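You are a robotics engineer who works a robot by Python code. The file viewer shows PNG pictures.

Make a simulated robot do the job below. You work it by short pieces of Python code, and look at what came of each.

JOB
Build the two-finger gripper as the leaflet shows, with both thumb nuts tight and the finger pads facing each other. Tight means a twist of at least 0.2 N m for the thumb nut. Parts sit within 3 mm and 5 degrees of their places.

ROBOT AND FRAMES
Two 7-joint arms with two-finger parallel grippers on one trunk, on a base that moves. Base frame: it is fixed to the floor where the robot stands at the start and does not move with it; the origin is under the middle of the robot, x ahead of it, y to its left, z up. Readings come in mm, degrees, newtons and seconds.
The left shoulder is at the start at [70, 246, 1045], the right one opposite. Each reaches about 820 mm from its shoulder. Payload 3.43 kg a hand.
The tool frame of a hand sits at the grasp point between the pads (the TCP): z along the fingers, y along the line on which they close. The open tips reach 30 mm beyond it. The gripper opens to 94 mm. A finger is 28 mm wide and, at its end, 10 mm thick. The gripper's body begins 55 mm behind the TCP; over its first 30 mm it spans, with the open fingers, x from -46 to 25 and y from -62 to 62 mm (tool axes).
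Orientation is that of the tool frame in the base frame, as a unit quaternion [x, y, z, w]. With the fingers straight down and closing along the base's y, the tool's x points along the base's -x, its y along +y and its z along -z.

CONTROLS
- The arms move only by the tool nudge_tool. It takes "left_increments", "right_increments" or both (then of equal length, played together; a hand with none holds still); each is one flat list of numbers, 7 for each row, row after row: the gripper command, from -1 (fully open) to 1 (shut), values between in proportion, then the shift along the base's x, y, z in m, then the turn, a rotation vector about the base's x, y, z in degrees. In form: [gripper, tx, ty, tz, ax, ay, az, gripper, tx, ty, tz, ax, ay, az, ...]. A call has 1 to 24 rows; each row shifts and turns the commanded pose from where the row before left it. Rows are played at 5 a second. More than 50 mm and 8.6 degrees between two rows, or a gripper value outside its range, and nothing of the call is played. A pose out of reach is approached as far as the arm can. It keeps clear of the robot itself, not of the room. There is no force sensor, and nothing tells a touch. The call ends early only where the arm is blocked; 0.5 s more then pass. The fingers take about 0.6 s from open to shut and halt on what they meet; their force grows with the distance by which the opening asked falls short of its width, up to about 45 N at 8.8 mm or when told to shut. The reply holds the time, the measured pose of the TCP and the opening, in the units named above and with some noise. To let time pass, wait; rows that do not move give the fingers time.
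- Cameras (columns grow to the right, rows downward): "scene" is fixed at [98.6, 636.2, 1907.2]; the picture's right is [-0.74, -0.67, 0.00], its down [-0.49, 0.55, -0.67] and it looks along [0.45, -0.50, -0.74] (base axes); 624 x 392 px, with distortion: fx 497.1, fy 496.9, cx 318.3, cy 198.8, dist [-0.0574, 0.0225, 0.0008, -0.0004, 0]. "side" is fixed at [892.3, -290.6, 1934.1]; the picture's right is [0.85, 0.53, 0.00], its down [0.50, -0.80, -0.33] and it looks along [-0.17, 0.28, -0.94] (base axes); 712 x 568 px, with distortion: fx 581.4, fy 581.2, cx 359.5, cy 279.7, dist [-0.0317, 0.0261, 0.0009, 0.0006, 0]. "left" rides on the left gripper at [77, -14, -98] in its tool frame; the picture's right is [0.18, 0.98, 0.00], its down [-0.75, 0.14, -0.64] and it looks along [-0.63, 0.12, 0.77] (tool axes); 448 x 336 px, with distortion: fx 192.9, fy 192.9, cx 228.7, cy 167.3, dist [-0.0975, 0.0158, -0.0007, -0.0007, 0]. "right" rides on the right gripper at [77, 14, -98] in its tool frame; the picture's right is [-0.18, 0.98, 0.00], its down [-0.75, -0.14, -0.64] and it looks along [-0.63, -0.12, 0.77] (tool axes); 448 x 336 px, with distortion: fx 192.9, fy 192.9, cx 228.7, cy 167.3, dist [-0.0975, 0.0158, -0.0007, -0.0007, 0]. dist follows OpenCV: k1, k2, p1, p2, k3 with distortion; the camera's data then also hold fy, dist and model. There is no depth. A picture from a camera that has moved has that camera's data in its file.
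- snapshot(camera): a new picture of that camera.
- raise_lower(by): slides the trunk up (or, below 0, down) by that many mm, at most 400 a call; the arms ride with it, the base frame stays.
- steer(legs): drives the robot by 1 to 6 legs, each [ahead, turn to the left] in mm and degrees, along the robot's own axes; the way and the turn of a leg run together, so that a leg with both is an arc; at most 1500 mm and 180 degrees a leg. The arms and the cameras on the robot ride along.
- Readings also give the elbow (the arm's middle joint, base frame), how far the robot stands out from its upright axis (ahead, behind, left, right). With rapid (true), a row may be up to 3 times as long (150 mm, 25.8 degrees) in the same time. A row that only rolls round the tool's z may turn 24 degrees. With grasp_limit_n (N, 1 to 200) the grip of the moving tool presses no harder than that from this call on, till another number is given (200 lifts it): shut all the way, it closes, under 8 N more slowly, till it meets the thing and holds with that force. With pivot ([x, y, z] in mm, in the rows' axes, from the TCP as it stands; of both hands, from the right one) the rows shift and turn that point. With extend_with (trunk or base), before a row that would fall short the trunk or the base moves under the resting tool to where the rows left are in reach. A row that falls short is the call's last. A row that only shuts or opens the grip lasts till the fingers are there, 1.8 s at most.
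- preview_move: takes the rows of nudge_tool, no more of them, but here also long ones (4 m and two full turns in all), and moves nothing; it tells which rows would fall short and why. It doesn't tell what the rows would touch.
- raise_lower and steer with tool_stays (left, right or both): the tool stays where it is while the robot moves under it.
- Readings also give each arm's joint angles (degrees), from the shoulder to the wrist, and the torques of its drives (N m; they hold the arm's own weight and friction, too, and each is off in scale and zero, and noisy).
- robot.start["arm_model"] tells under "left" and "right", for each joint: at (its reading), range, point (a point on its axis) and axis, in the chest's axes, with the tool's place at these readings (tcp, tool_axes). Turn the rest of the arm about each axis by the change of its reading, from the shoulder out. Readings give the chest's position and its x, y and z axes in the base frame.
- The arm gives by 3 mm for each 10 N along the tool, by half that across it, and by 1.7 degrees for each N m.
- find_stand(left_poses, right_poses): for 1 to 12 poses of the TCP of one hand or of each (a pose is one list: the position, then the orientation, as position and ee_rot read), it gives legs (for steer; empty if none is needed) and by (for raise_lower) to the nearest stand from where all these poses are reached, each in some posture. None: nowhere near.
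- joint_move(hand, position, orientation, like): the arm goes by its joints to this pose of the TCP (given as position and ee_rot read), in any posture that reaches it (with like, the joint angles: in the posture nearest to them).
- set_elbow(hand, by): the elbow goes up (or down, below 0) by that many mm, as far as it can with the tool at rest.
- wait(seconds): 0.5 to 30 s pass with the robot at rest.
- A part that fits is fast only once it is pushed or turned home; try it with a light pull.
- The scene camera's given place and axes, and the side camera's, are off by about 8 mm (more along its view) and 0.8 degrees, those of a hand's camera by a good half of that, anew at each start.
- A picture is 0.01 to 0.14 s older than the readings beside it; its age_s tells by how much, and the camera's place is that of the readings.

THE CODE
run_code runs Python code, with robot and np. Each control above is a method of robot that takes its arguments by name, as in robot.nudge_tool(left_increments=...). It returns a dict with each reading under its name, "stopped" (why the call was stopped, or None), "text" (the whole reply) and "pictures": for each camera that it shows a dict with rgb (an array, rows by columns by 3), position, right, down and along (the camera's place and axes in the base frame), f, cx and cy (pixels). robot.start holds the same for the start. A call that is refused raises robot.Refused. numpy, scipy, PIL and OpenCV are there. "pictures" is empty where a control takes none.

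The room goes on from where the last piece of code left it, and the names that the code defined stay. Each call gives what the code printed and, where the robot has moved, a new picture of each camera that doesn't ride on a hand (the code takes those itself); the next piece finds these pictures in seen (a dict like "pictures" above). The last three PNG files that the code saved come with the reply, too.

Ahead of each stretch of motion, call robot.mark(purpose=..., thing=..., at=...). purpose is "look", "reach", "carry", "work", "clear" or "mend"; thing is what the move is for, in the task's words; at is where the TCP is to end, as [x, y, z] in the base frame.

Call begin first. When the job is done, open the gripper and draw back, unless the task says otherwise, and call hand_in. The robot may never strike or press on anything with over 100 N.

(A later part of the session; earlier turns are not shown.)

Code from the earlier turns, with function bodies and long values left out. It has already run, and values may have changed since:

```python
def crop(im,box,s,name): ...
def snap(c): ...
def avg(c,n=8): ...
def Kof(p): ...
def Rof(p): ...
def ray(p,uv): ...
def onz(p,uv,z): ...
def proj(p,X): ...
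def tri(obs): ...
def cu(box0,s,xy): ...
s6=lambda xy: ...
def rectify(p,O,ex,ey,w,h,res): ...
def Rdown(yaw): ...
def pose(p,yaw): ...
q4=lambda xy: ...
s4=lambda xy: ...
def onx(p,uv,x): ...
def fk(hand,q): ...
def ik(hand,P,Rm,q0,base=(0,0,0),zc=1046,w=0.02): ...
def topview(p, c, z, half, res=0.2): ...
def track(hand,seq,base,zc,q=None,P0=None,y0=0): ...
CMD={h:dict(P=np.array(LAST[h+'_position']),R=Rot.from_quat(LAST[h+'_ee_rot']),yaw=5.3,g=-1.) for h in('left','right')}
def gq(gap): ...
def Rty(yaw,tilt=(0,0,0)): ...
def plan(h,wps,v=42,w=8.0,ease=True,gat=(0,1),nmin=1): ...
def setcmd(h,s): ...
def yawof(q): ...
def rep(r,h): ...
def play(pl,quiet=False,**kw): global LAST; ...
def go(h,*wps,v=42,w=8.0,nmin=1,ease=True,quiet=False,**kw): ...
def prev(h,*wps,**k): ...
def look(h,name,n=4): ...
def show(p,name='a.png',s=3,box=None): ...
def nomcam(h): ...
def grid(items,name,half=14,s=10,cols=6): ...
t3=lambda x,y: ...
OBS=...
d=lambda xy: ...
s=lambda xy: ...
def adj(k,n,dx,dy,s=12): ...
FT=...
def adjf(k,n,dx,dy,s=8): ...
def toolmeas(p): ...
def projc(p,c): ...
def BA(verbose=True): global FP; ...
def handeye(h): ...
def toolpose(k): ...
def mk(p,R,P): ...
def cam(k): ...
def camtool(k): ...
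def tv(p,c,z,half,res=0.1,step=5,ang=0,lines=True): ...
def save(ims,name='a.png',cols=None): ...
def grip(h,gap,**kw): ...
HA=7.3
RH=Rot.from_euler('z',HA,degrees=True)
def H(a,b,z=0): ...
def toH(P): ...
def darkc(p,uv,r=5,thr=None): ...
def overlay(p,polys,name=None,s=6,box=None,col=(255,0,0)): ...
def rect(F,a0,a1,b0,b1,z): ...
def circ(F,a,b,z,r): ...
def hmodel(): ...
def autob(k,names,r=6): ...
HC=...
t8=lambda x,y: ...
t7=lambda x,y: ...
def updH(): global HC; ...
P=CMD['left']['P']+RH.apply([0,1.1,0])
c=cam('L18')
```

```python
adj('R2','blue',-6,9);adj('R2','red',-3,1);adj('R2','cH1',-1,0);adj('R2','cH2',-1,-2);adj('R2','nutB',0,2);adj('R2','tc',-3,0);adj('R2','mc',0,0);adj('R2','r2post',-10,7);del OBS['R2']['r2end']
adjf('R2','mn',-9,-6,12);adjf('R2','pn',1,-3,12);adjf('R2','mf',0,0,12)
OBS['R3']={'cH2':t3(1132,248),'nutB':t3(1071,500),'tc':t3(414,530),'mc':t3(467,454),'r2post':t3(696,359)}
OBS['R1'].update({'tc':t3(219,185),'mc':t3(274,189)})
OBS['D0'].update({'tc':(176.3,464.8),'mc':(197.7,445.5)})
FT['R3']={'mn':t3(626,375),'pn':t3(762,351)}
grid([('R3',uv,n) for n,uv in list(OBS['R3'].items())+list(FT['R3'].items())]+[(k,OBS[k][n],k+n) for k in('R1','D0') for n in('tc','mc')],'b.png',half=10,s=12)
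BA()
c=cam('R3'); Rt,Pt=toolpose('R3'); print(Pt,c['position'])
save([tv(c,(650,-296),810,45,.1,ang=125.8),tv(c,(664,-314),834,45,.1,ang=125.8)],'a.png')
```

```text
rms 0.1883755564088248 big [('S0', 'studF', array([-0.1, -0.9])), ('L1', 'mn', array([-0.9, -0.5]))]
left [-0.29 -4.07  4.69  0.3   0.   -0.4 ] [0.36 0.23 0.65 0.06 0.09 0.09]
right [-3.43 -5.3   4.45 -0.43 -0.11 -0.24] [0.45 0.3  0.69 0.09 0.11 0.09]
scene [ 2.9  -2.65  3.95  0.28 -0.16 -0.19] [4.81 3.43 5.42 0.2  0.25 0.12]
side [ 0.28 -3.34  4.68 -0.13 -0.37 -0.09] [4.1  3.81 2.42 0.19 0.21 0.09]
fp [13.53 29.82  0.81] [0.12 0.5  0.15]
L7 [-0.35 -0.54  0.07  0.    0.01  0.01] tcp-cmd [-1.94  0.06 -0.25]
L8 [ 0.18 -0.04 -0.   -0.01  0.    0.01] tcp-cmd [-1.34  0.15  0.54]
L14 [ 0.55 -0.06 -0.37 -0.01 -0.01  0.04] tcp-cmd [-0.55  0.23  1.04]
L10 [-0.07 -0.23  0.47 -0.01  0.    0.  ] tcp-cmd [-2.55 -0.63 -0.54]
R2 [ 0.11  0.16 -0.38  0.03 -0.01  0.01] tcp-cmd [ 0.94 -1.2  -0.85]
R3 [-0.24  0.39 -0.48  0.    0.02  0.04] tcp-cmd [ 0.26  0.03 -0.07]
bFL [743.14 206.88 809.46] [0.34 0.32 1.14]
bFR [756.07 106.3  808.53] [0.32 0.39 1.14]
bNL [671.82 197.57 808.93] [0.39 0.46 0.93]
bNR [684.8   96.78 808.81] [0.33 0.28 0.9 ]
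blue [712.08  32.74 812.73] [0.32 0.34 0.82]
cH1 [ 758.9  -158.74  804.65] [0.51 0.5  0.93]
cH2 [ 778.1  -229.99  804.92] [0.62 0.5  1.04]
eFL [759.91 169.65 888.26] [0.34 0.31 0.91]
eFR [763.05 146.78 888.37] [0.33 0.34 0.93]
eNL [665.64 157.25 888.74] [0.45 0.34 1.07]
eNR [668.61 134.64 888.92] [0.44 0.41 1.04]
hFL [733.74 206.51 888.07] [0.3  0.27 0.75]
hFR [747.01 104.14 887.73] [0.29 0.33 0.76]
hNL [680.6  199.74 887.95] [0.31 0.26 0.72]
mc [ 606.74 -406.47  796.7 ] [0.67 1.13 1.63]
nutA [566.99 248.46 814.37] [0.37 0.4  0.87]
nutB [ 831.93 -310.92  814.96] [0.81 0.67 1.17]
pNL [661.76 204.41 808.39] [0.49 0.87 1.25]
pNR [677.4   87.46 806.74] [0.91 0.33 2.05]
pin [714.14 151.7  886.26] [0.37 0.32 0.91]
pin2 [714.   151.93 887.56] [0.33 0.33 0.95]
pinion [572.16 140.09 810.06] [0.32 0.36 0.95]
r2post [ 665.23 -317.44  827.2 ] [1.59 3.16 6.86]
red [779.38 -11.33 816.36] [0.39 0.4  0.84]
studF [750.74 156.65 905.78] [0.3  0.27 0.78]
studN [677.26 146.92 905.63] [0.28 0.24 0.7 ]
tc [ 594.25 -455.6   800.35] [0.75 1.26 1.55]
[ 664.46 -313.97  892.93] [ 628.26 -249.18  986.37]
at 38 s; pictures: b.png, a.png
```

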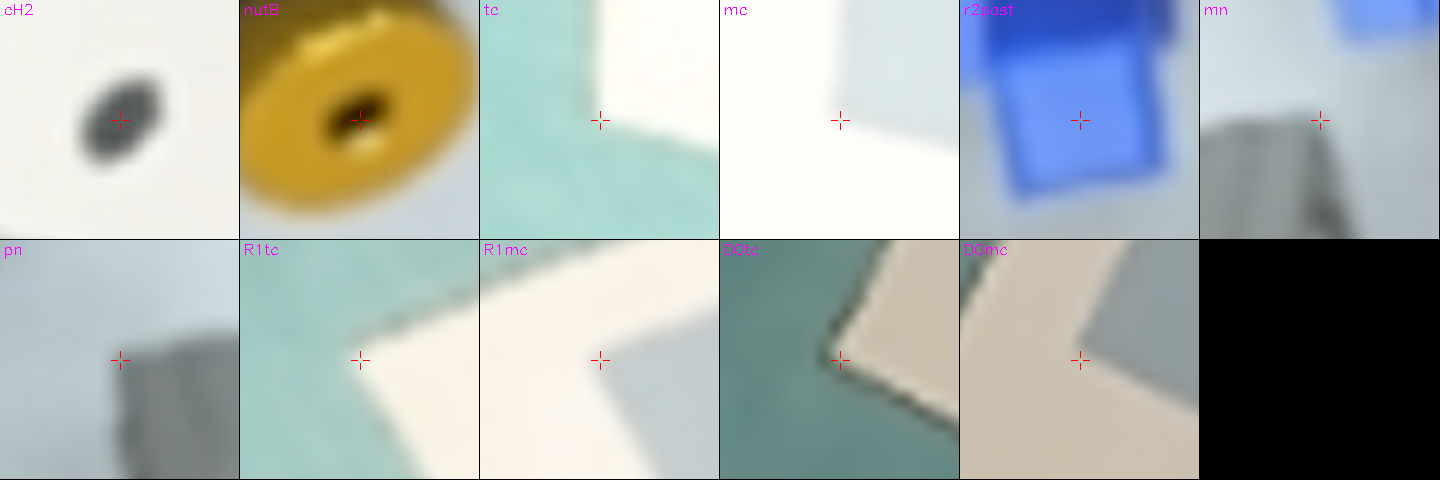

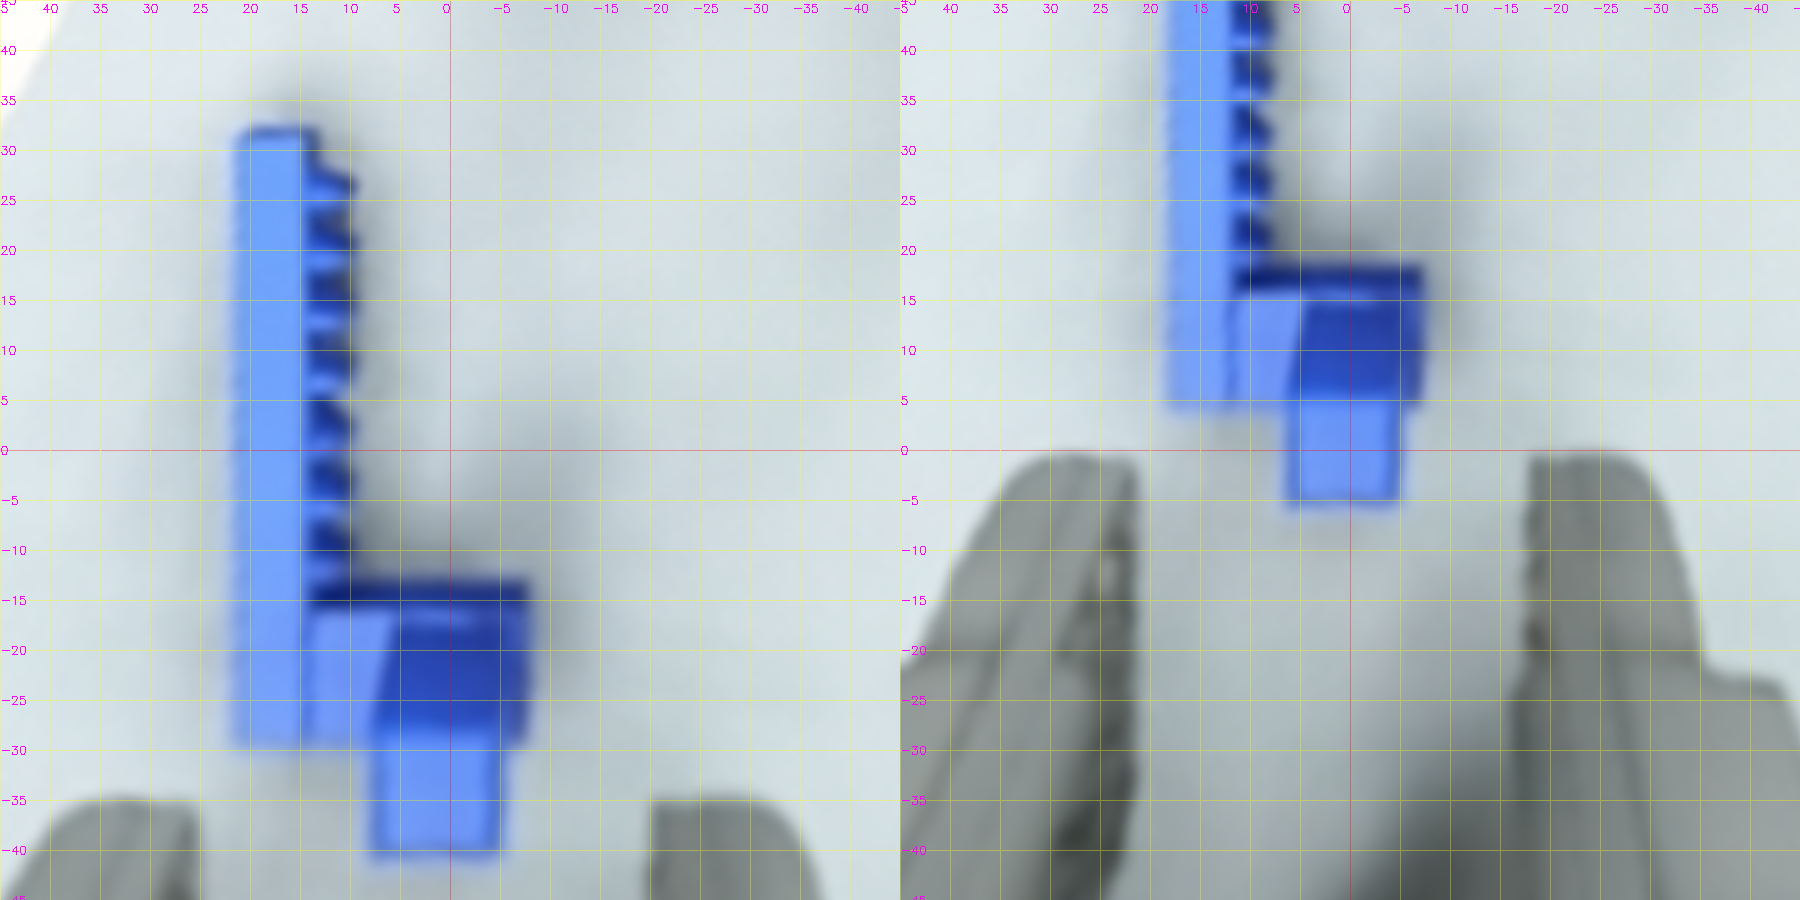

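```python
adj('R3','mc',-8,3);adj('D0','mc',0,-10);adj('D0','tc',-12,-5);adj('R1','mc',-7,0);adj('R1','tc',-8,-6);adj('R3','r2post',-3,-2);adj('R3','tc',-6,3);adj('R3','nutB',-2,0)
go('right',((663.3,-314,865),-54.3,28),((663.3,-314,844.5),-54.3,28),v=22,quiet=True)
look('right','R4')
grip('right',0,grasp_limit_n=40)
look('right','R5')
save([tv(camtool(k),(20,0),34.5,45,.1) for k in('R4','R5')],'a.png')
T=H(-0.2,32.4,52)
prev('right',((660,-305,900),-50),((680,-150,975),0),((700,100,975),75),((T[0],T[1],965),97.3),(T,97.3),(T-[0,0,18],97.3))
```

```text
right t 39.9 cmd [ 663.3 -314.   844.5] -54.3 err [ 0.9 -0.8 -0.1] [-0.1  0.1  0.1] gap 10.8 q [141.8, 89.1, 17.4, 125.9, -76.8, -86.7, 122.8] tq [7.28, -8.45, 7.39, 0.97, 0.02, 0.04, 0.13] 
every row is in reach
at 40 s; pictures: scene, side, a.png
```

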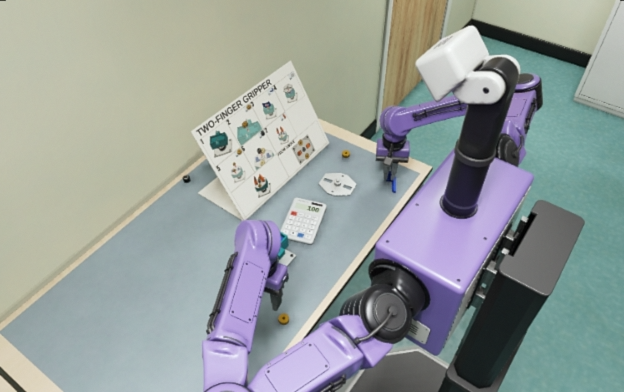

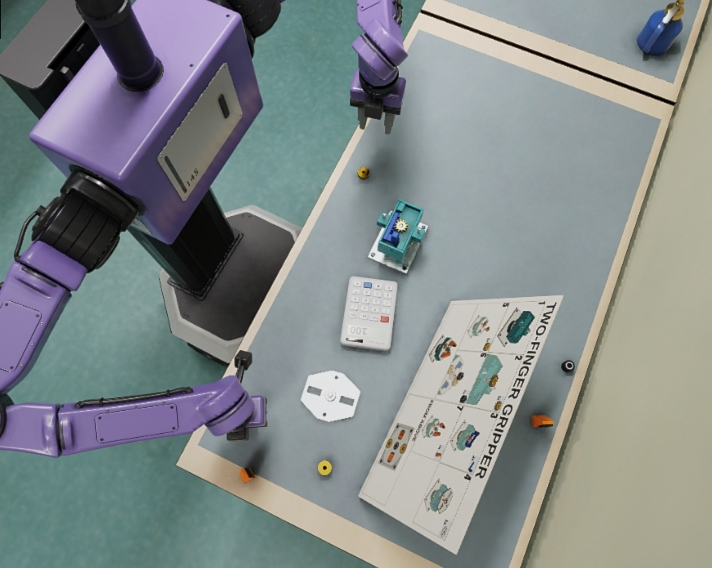

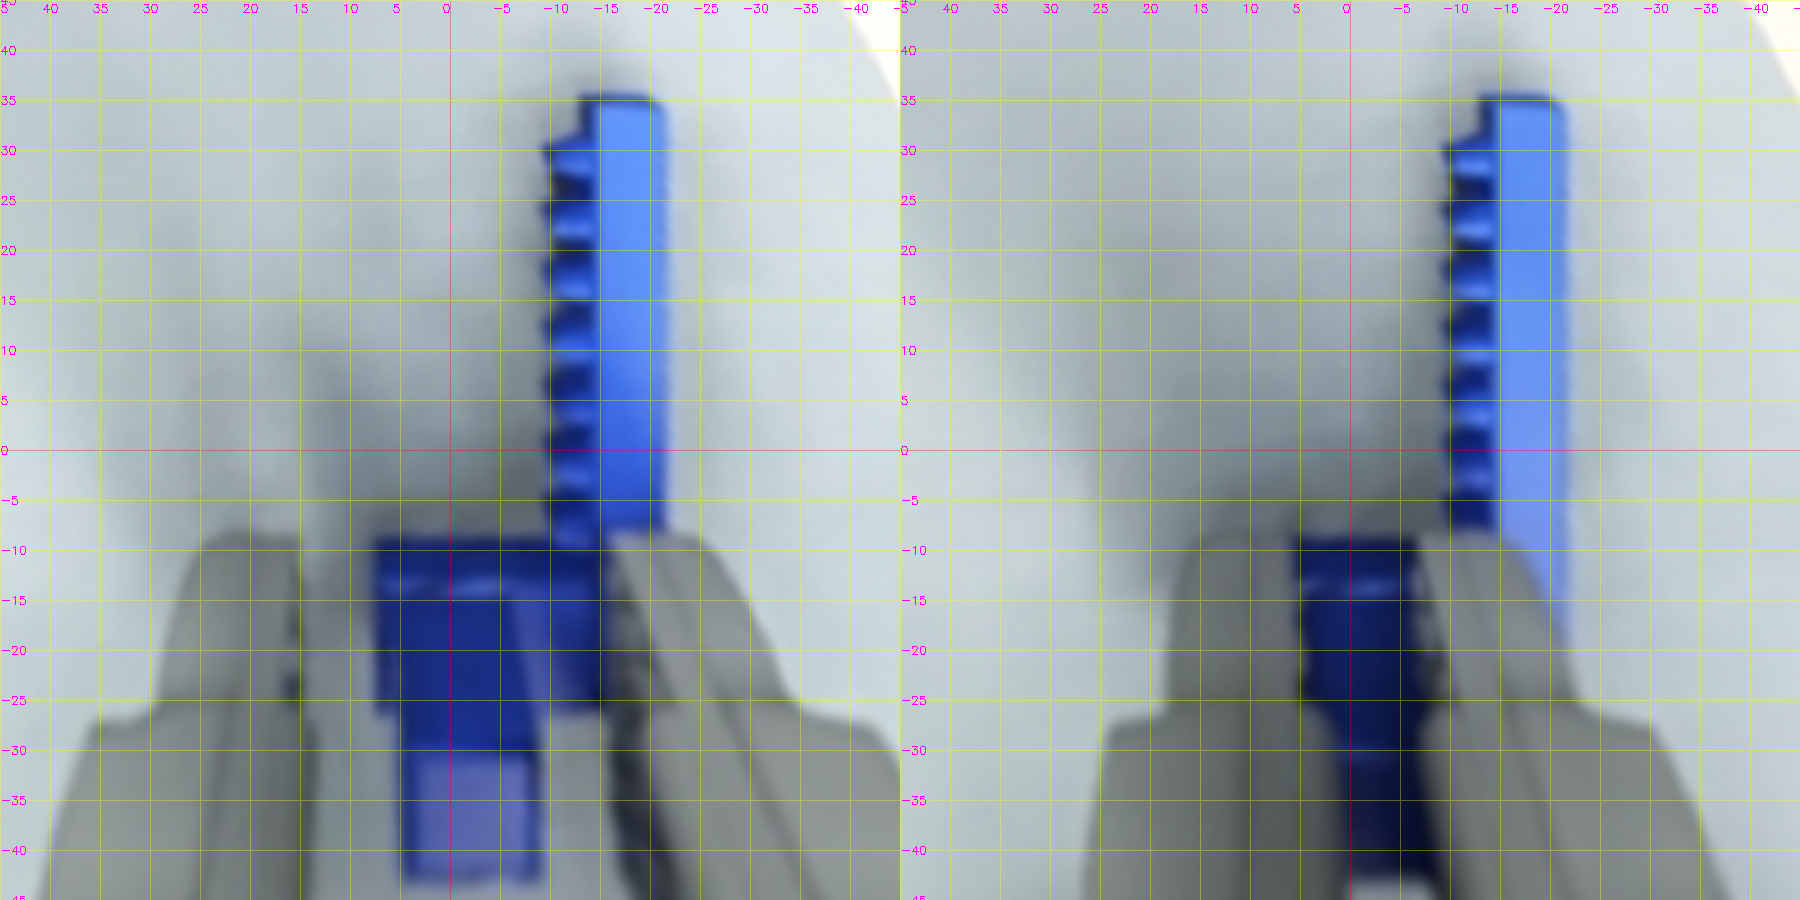

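```python
robot.mark(purpose='carry',thing='right rack',at=list(H(0,32.4,34.5)))
T=H(-0.2,32.4,51)+[-0.5,0.6,0]
go('right',((660,-305,900),-50),((680,-150,975),5),((700,100,975),78),((T[0],T[1]-4,968),95),(T,97.3))
look('right','R6'); show('R6','a.png')
overlay(cam('R6'),hmodel(),'b.png',8,(140,0,320,180));
```

```text
right t 44.9 cmd [709.1 184.5 938.5] 97.3 err [ 0.4 -1.1  1.7] [-0.1 -0.2  0.1] gap 10.8 q [99.5, -7.0, 75.8, 71.6, -47.8, -94.2, 12.1] tq [15.93, 1.68, 7.68, -1.67, -0.08, 0.08, 0.19]
at 45 s; pictures: scene, side, a.png, b.png
```

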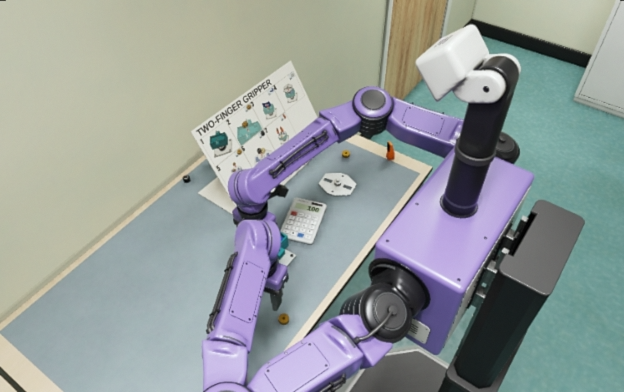

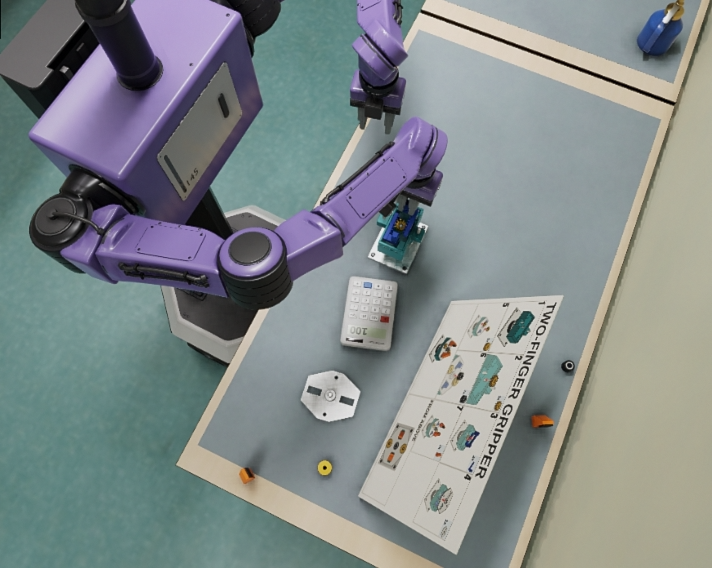

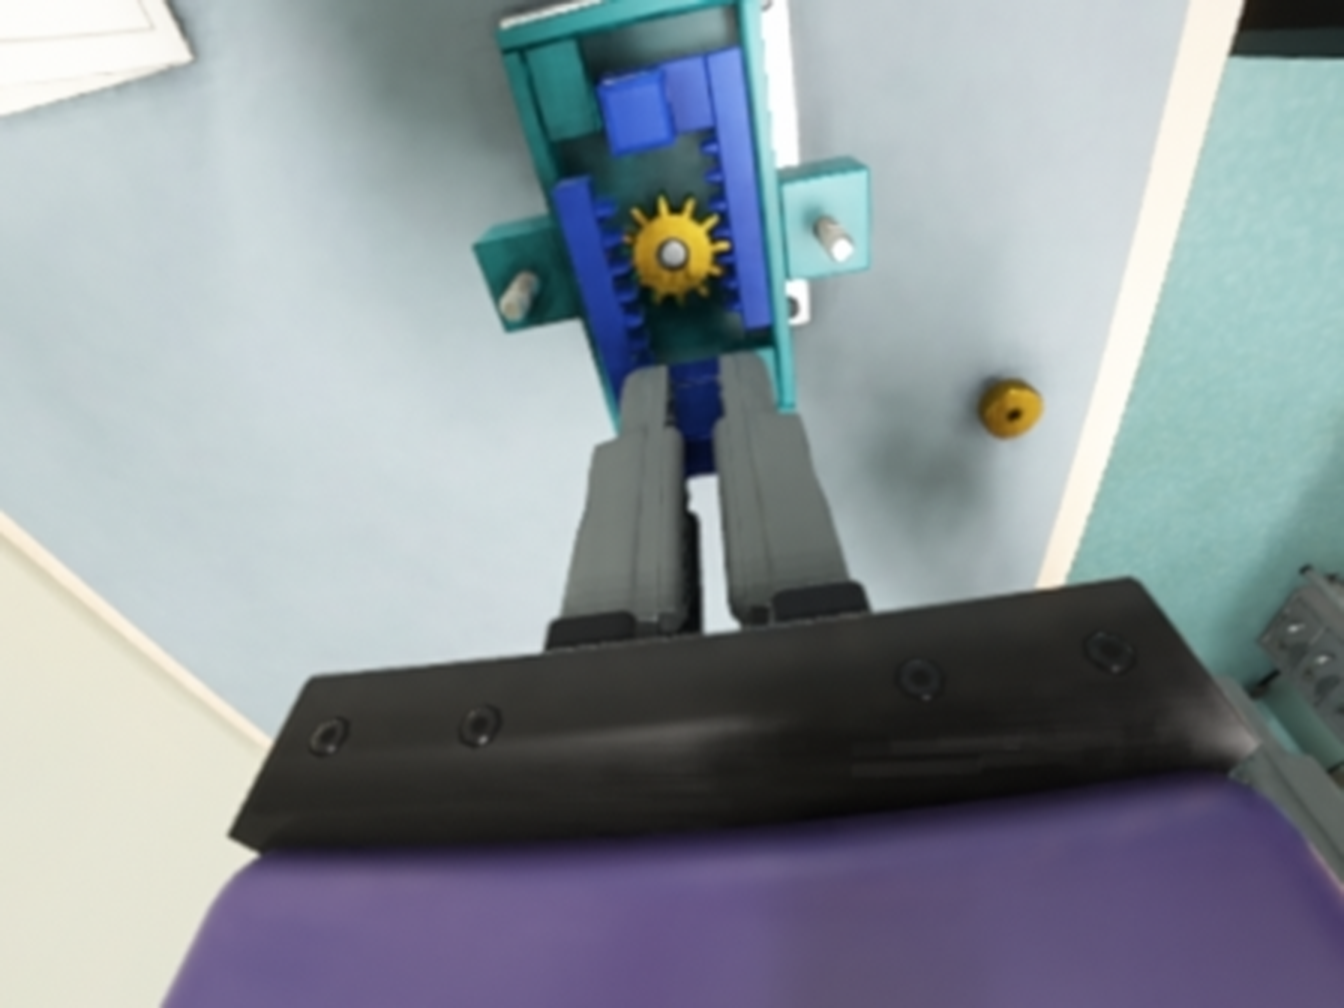

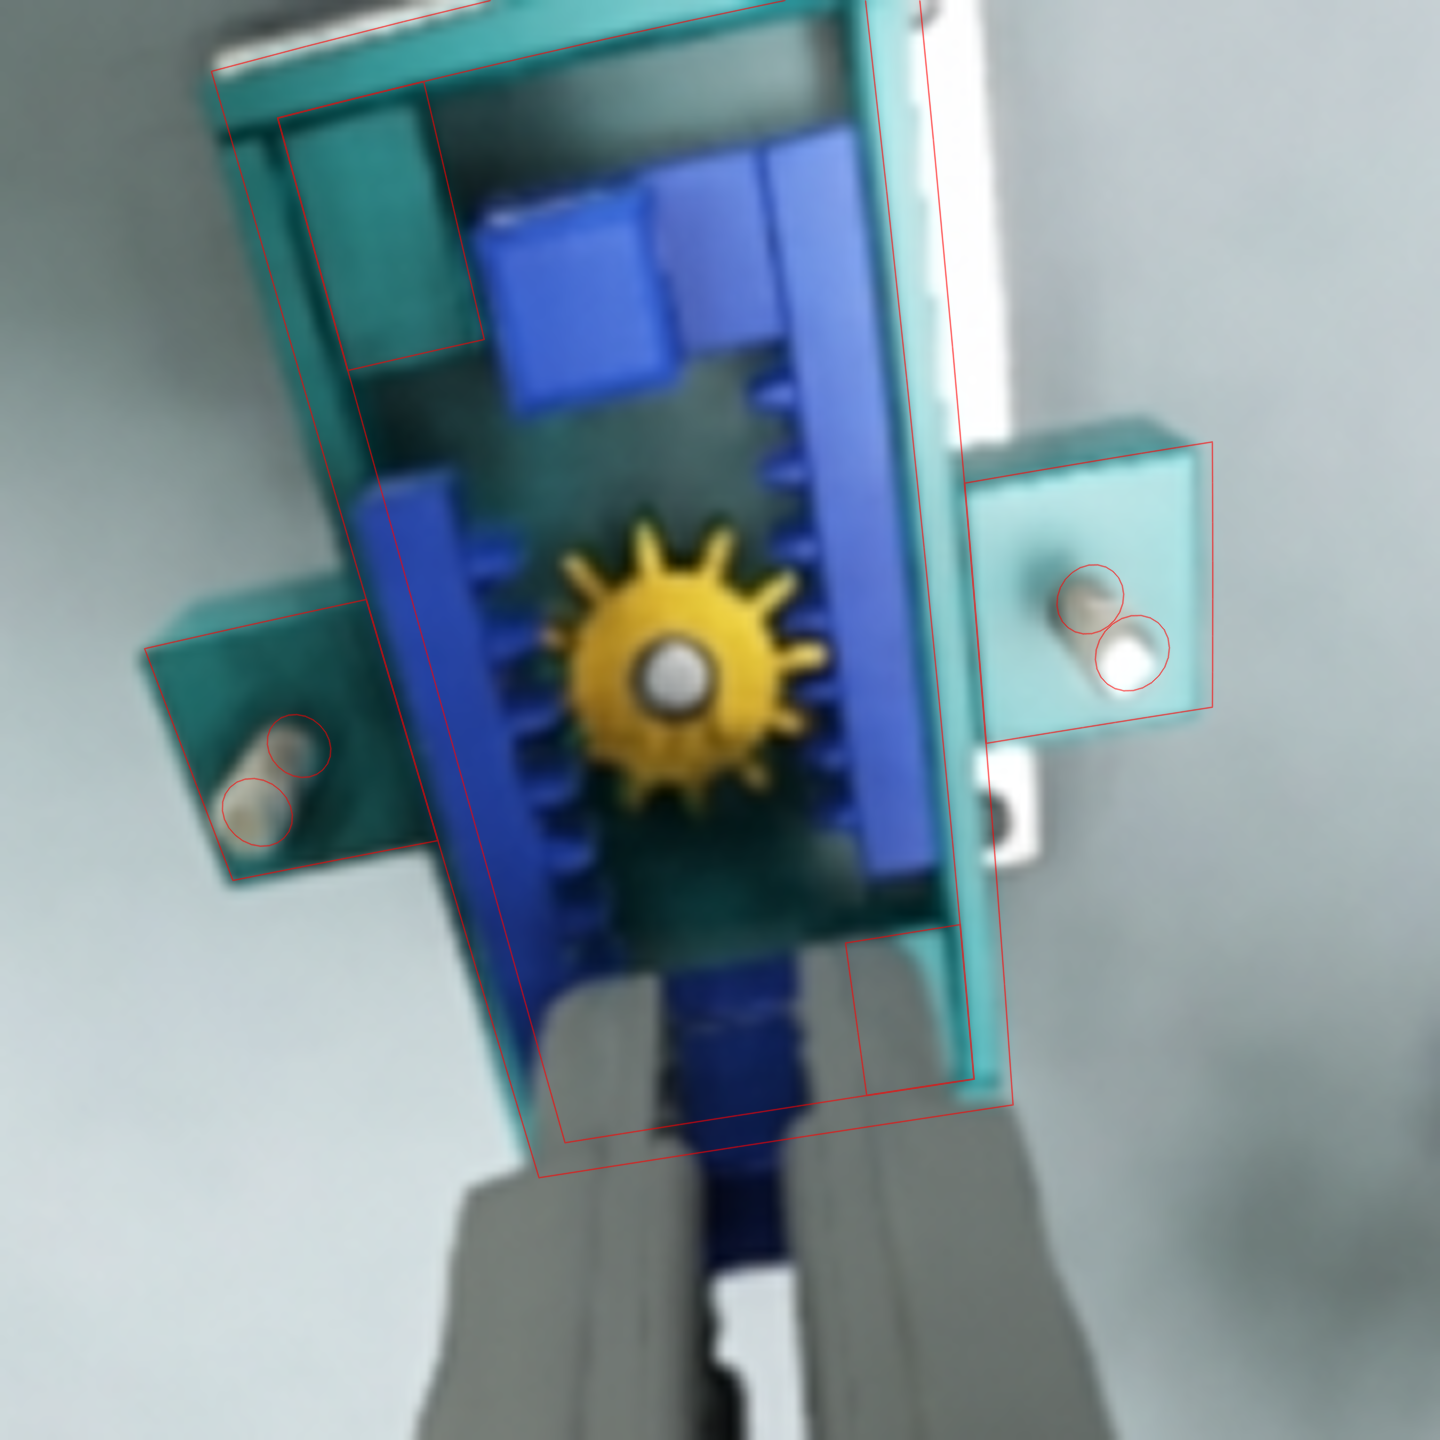

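```python
t8=lambda x,y:cu((140,0),8,(x,y))
OBS['R6']={'studN':t8(1124,664),'studF':t8(245,824),'pin2':t8(675,676),'hFR':t8(201,82),'hNL':t8(1004,1103),'eNR':t8(1200,449),'eNL':t8(1202,716),'eFR':t8(138,655),'eFL':t8(230,887),'nutA':t3(1014,414)}
BA(); updH(); print(HC)
Rt,Pt=toolpose('R6'); print('tcp',toH(Pt),yawof(Rt.as_quat()))
c=cam('R6')
save([tv(c,HC,HC[2]-.5,45,.1,ang=HA-90),tv(c,HC,Pt[2]-34.5,45,.1,ang=HA-90)],'a.png')
```

```text
rms 0.18911181882773423 big [('S0', 'studF', array([-0. , -0.9])), ('L1', 'mn', array([-0.9, -0.5]))]
left [-0.2  -4.1   4.55  0.3   0.   -0.41] [0.35 0.23 0.64 0.06 0.08 0.08]
right [-3.06 -5.22  4.24 -0.41 -0.2  -0.25] [0.4  0.28 0.66 0.09 0.1  0.08]
scene [ 2.7  -2.4   3.91  0.27 -0.17 -0.18] [4.79 3.41 5.39 0.2  0.25 0.11]
side [ 0.24 -4.64  5.22 -0.07 -0.4  -0.06] [4.09 3.77 2.31 0.19 0.21 0.09]
fp [13.57 29.83  0.87] [0.12 0.5  0.14]
L8 [ 0.26 -0.03 -0.06 -0.01  0.    0.01] tcp-cmd [-1.27  0.16  0.48]
L14 [ 0.55 -0.06 -0.33 -0.01 -0.    0.03] tcp-cmd [-0.55  0.23  1.08]
L10 [ 0.01 -0.21  0.48 -0.01  0.    0.  ] tcp-cmd [-2.47 -0.61 -0.53]
R2 [-0.01  0.15 -0.11  0.01  0.   -0.02] tcp-cmd [ 0.81 -1.21 -0.57]
R3 [-0.09  0.24 -0.52  0.    0.02  0.02] tcp-cmd [ 0.42 -0.12 -0.11]
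R6 [-0.59 -0.23  0.12  0.01  0.01  0.03] tcp-cmd [-0.55 -0.51  1.01]
bFL [743.29 206.95 809.56] [0.33 0.31 1.12]
bFR [756.26 106.39 808.73] [0.3  0.38 1.12]
bNL [671.94 197.65 809.03] [0.38 0.45 0.92]
bNR [684.87  96.85 809.01] [0.32 0.27 0.89]
blue [712.23  32.8  812.83] [0.3  0.32 0.8 ]
cH1 [ 759.18 -158.82  804.6 ] [0.48 0.49 0.92]
cH2 [ 778.46 -230.07  804.9 ] [0.6  0.48 1.02]
eFL [759.98 169.69 887.97] [0.31 0.27 0.78]
eFR [763.15 146.72 888.01] [0.3  0.27 0.78]
eNL [665.45 157.27 888.63] [0.33 0.25 0.81]
eNR [668.33 134.41 888.39] [0.32 0.26 0.81]
hFL [733.81 206.62 887.98] [0.29 0.26 0.72]
hFR [747.21 104.21 887.87] [0.26 0.28 0.71]
hNL [680.78 199.75 887.98] [0.29 0.25 0.7 ]
mc [ 606.57 -405.41  799.22] [0.64 1.08 1.58]
nutA [567.1  248.56 814.45] [0.36 0.38 0.84]
nutB [ 832.41 -311.22  814.9 ] [0.79 0.63 1.14]
pNL [661.86 204.48 808.5 ] [0.48 0.86 1.24]
pNR [677.51  87.53 806.87] [0.9  0.32 2.05]
pin [714.27 151.77 886.34] [0.36 0.31 0.9 ]
pin2 [714.07 151.98 887.55] [0.28 0.26 0.79]
pinion [572.27 140.12 810.19] [0.31 0.35 0.94]
r2post [ 664.45 -316.19  830.32] [1.56 3.13 6.78]
red [779.59 -11.27 816.44] [0.37 0.38 0.82]
studF [750.88 156.7  905.81] [0.27 0.24 0.69]
studN [677.36 147.04 905.77] [0.26 0.23 0.68]
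tc [ 593.62 -456.18  800.89] [0.72 1.2  1.5 ]
[714.11 151.83 887.94]
tcp [-1.45 32.63 51.61] 97.44234497011117
at 45 s; pictures: a.png
```

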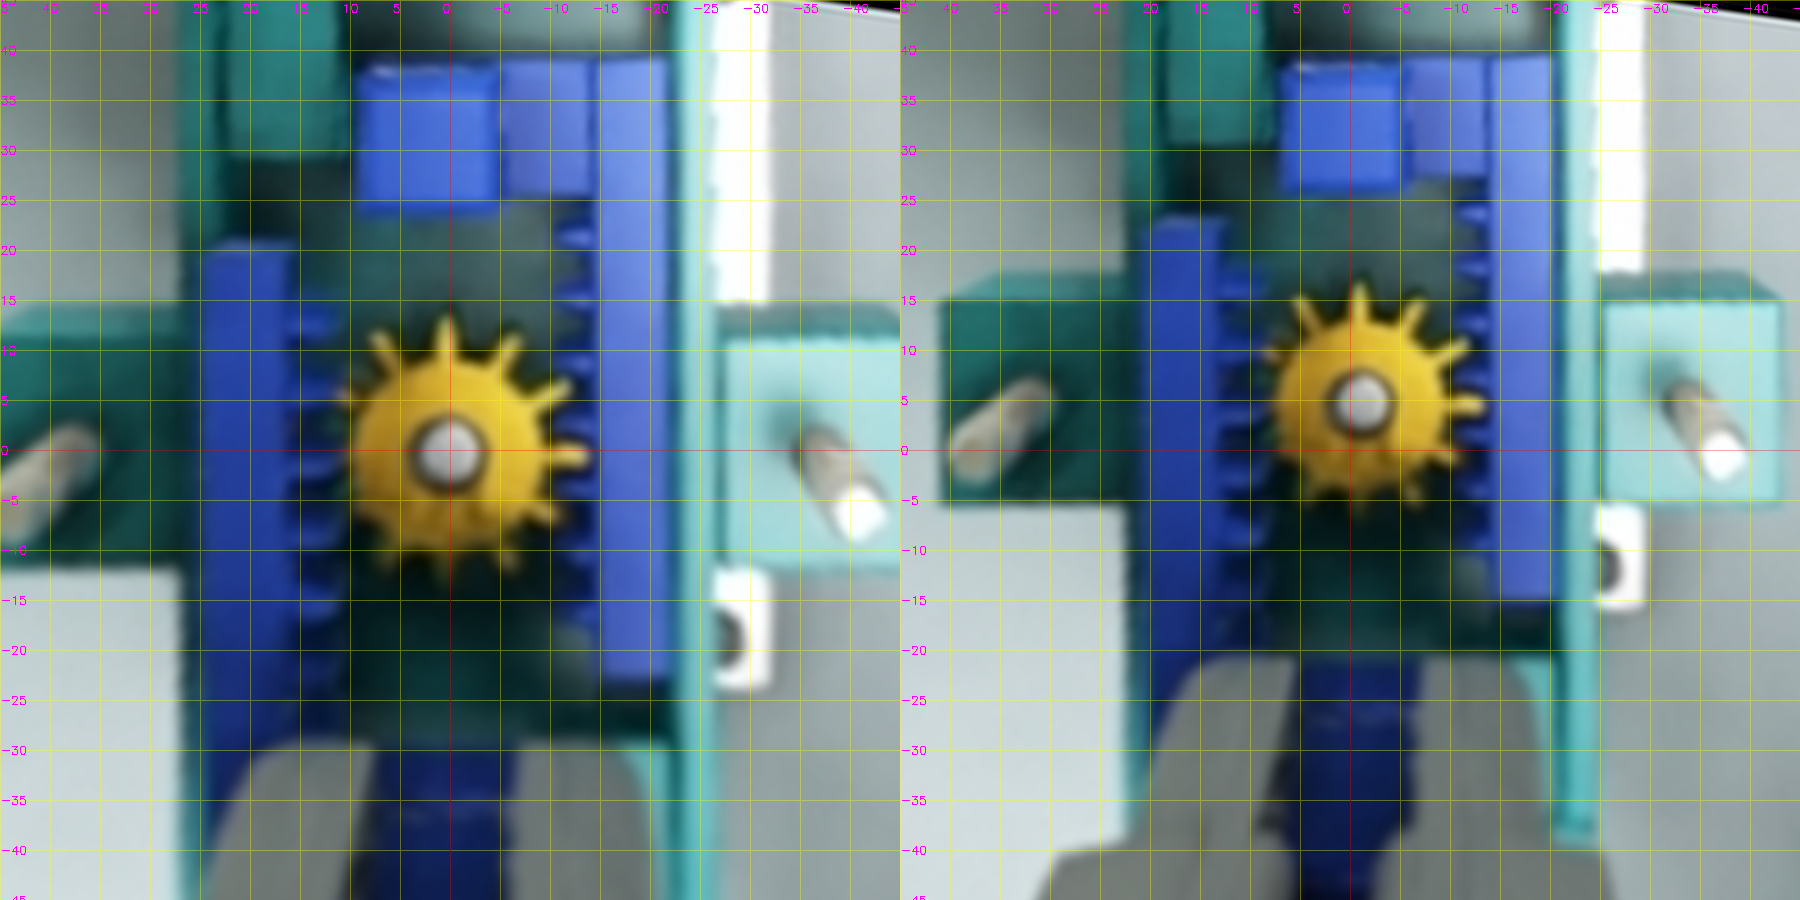

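```python
P=CMD['right']['P']+RH.apply([1.25,0.1,0])
go('right',(P+[0,0,-6],),(P+[0,0,-17.3],),v=3.5,ease=False)
look('right','R7')
c=cam('R7'); print(toH(toolpose('R7')[1]))
save([tv(c,HC,HC[2]-.5,45,.08,ang=HA-90)],'a.png')
```

```text
right t 46.3 cmd [710.3 184.8 921.2] 97.3 err [-0.  -2.5  2.5] [-0.1 -0.1  0.1] gap 10.8 q [98.1, -7.5, 74.4, 70.8, -49.3, -92.3, 11.2] tq [15.54, 1.2, 6.89, -1.34, -0.05, 0.15, 0.09] 
[-0.52 31.86 34.76]
at 46 s; pictures: scene, side, a.png
```

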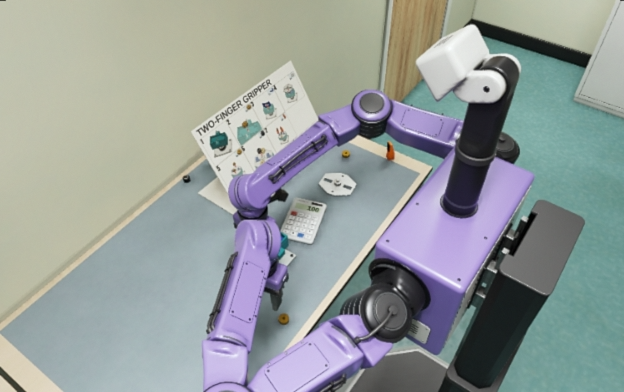

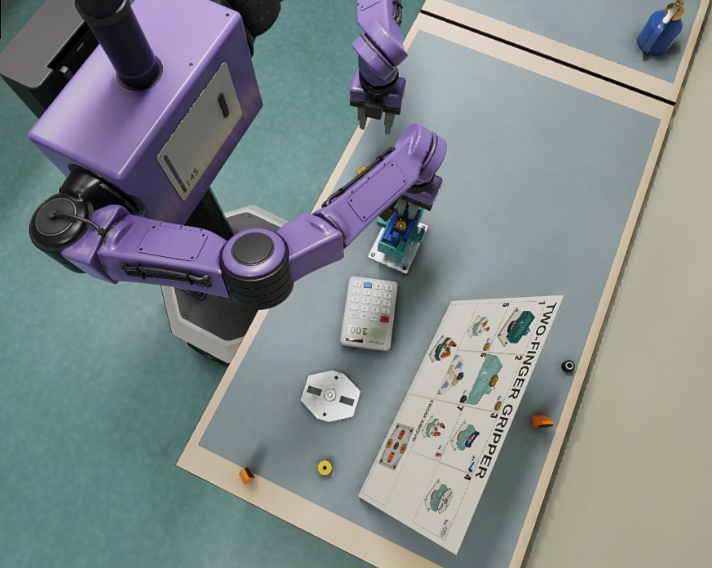

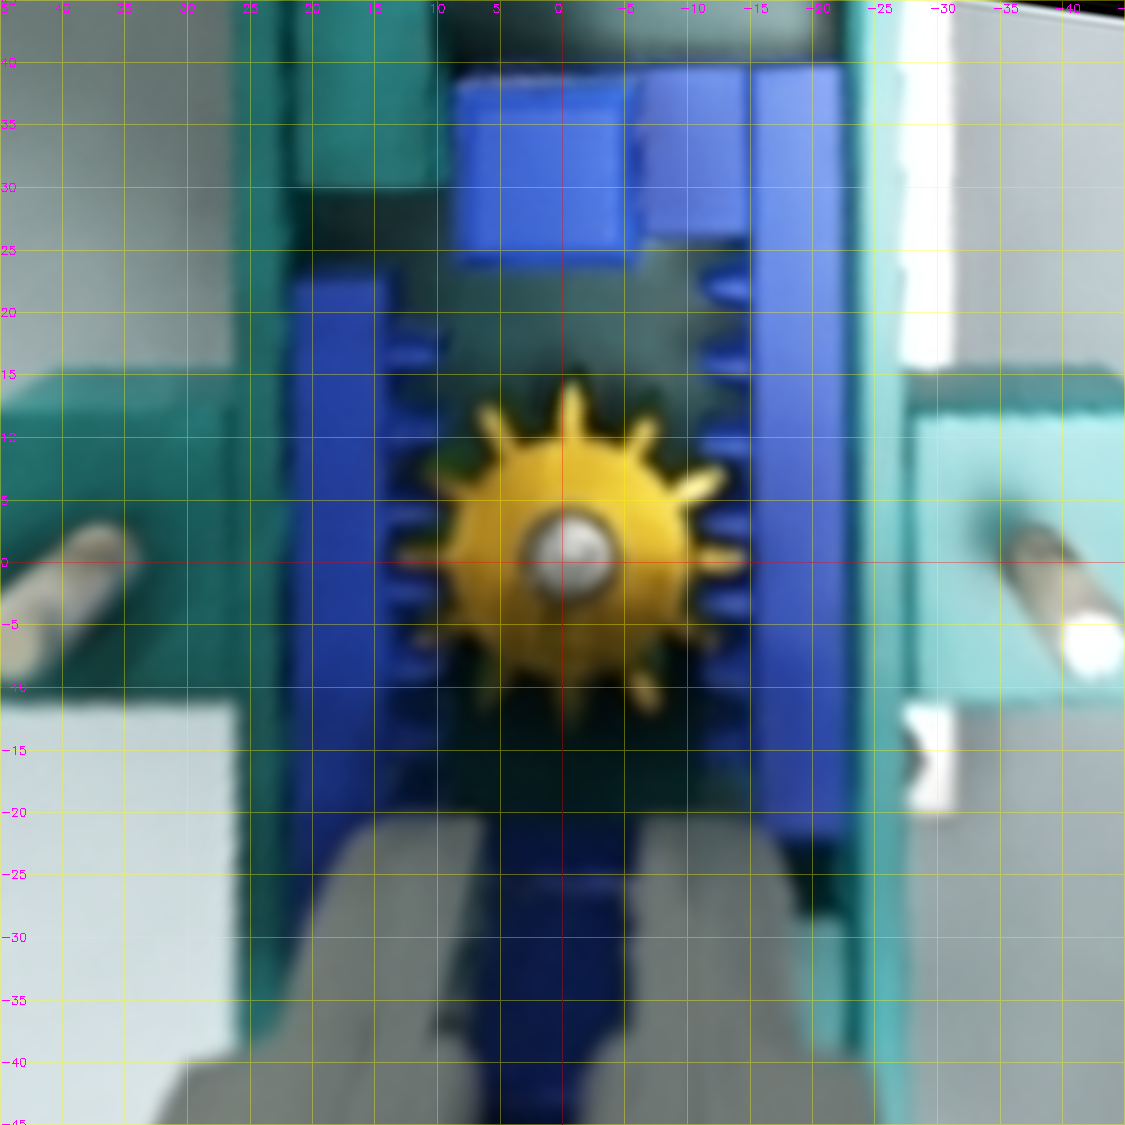

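```python
P=CMD['right']['P'].copy()
robot.mark(purpose='clear',thing='right rack',at=list(P+[0,0,45]))
go('right',(P+[0,0,.6],None,24),nmin=2,quiet=True)
go('right',(P+[0,0,42],),v=22,quiet=True)
look('right','R8')
robot.mark(purpose='reach',thing='cover',at=[769,-194,836])
go('right',((720,120,975),98),((765,-170,930),104,36),((768.4,-194,885),105.1,36))
look('right','R9'); show('R9','a.png')
c=cam('R8'); save([tv(c,HC,HC[2]-.5,52,.08,ang=HA-90)],'b.png')
c=cam('R9'); save([tv(c,(768.8,-194.4),805,60,.08,ang=285.1)],'c.png'); print(toolpose('R9')[1],c['position'])
```

```text
right t 51.0 cmd [ 768.4 -194.   885. ] 105.1 err [ 1.1 -1.4 -0.8] [-0.   0.2  0. ] gap 35.7 q [96.6, 58.1, 71.3, 107.0, -63.3, -91.3, -24.4] tq [14.09, -1.39, 8.51, -0.33, -0.03, -0.04, 0.18] 
[ 769.26 -194.72  884.6 ] [ 780.27 -268.37  978.35]
at 51 s; pictures: scene, side, a.png, b.png, c.png
```

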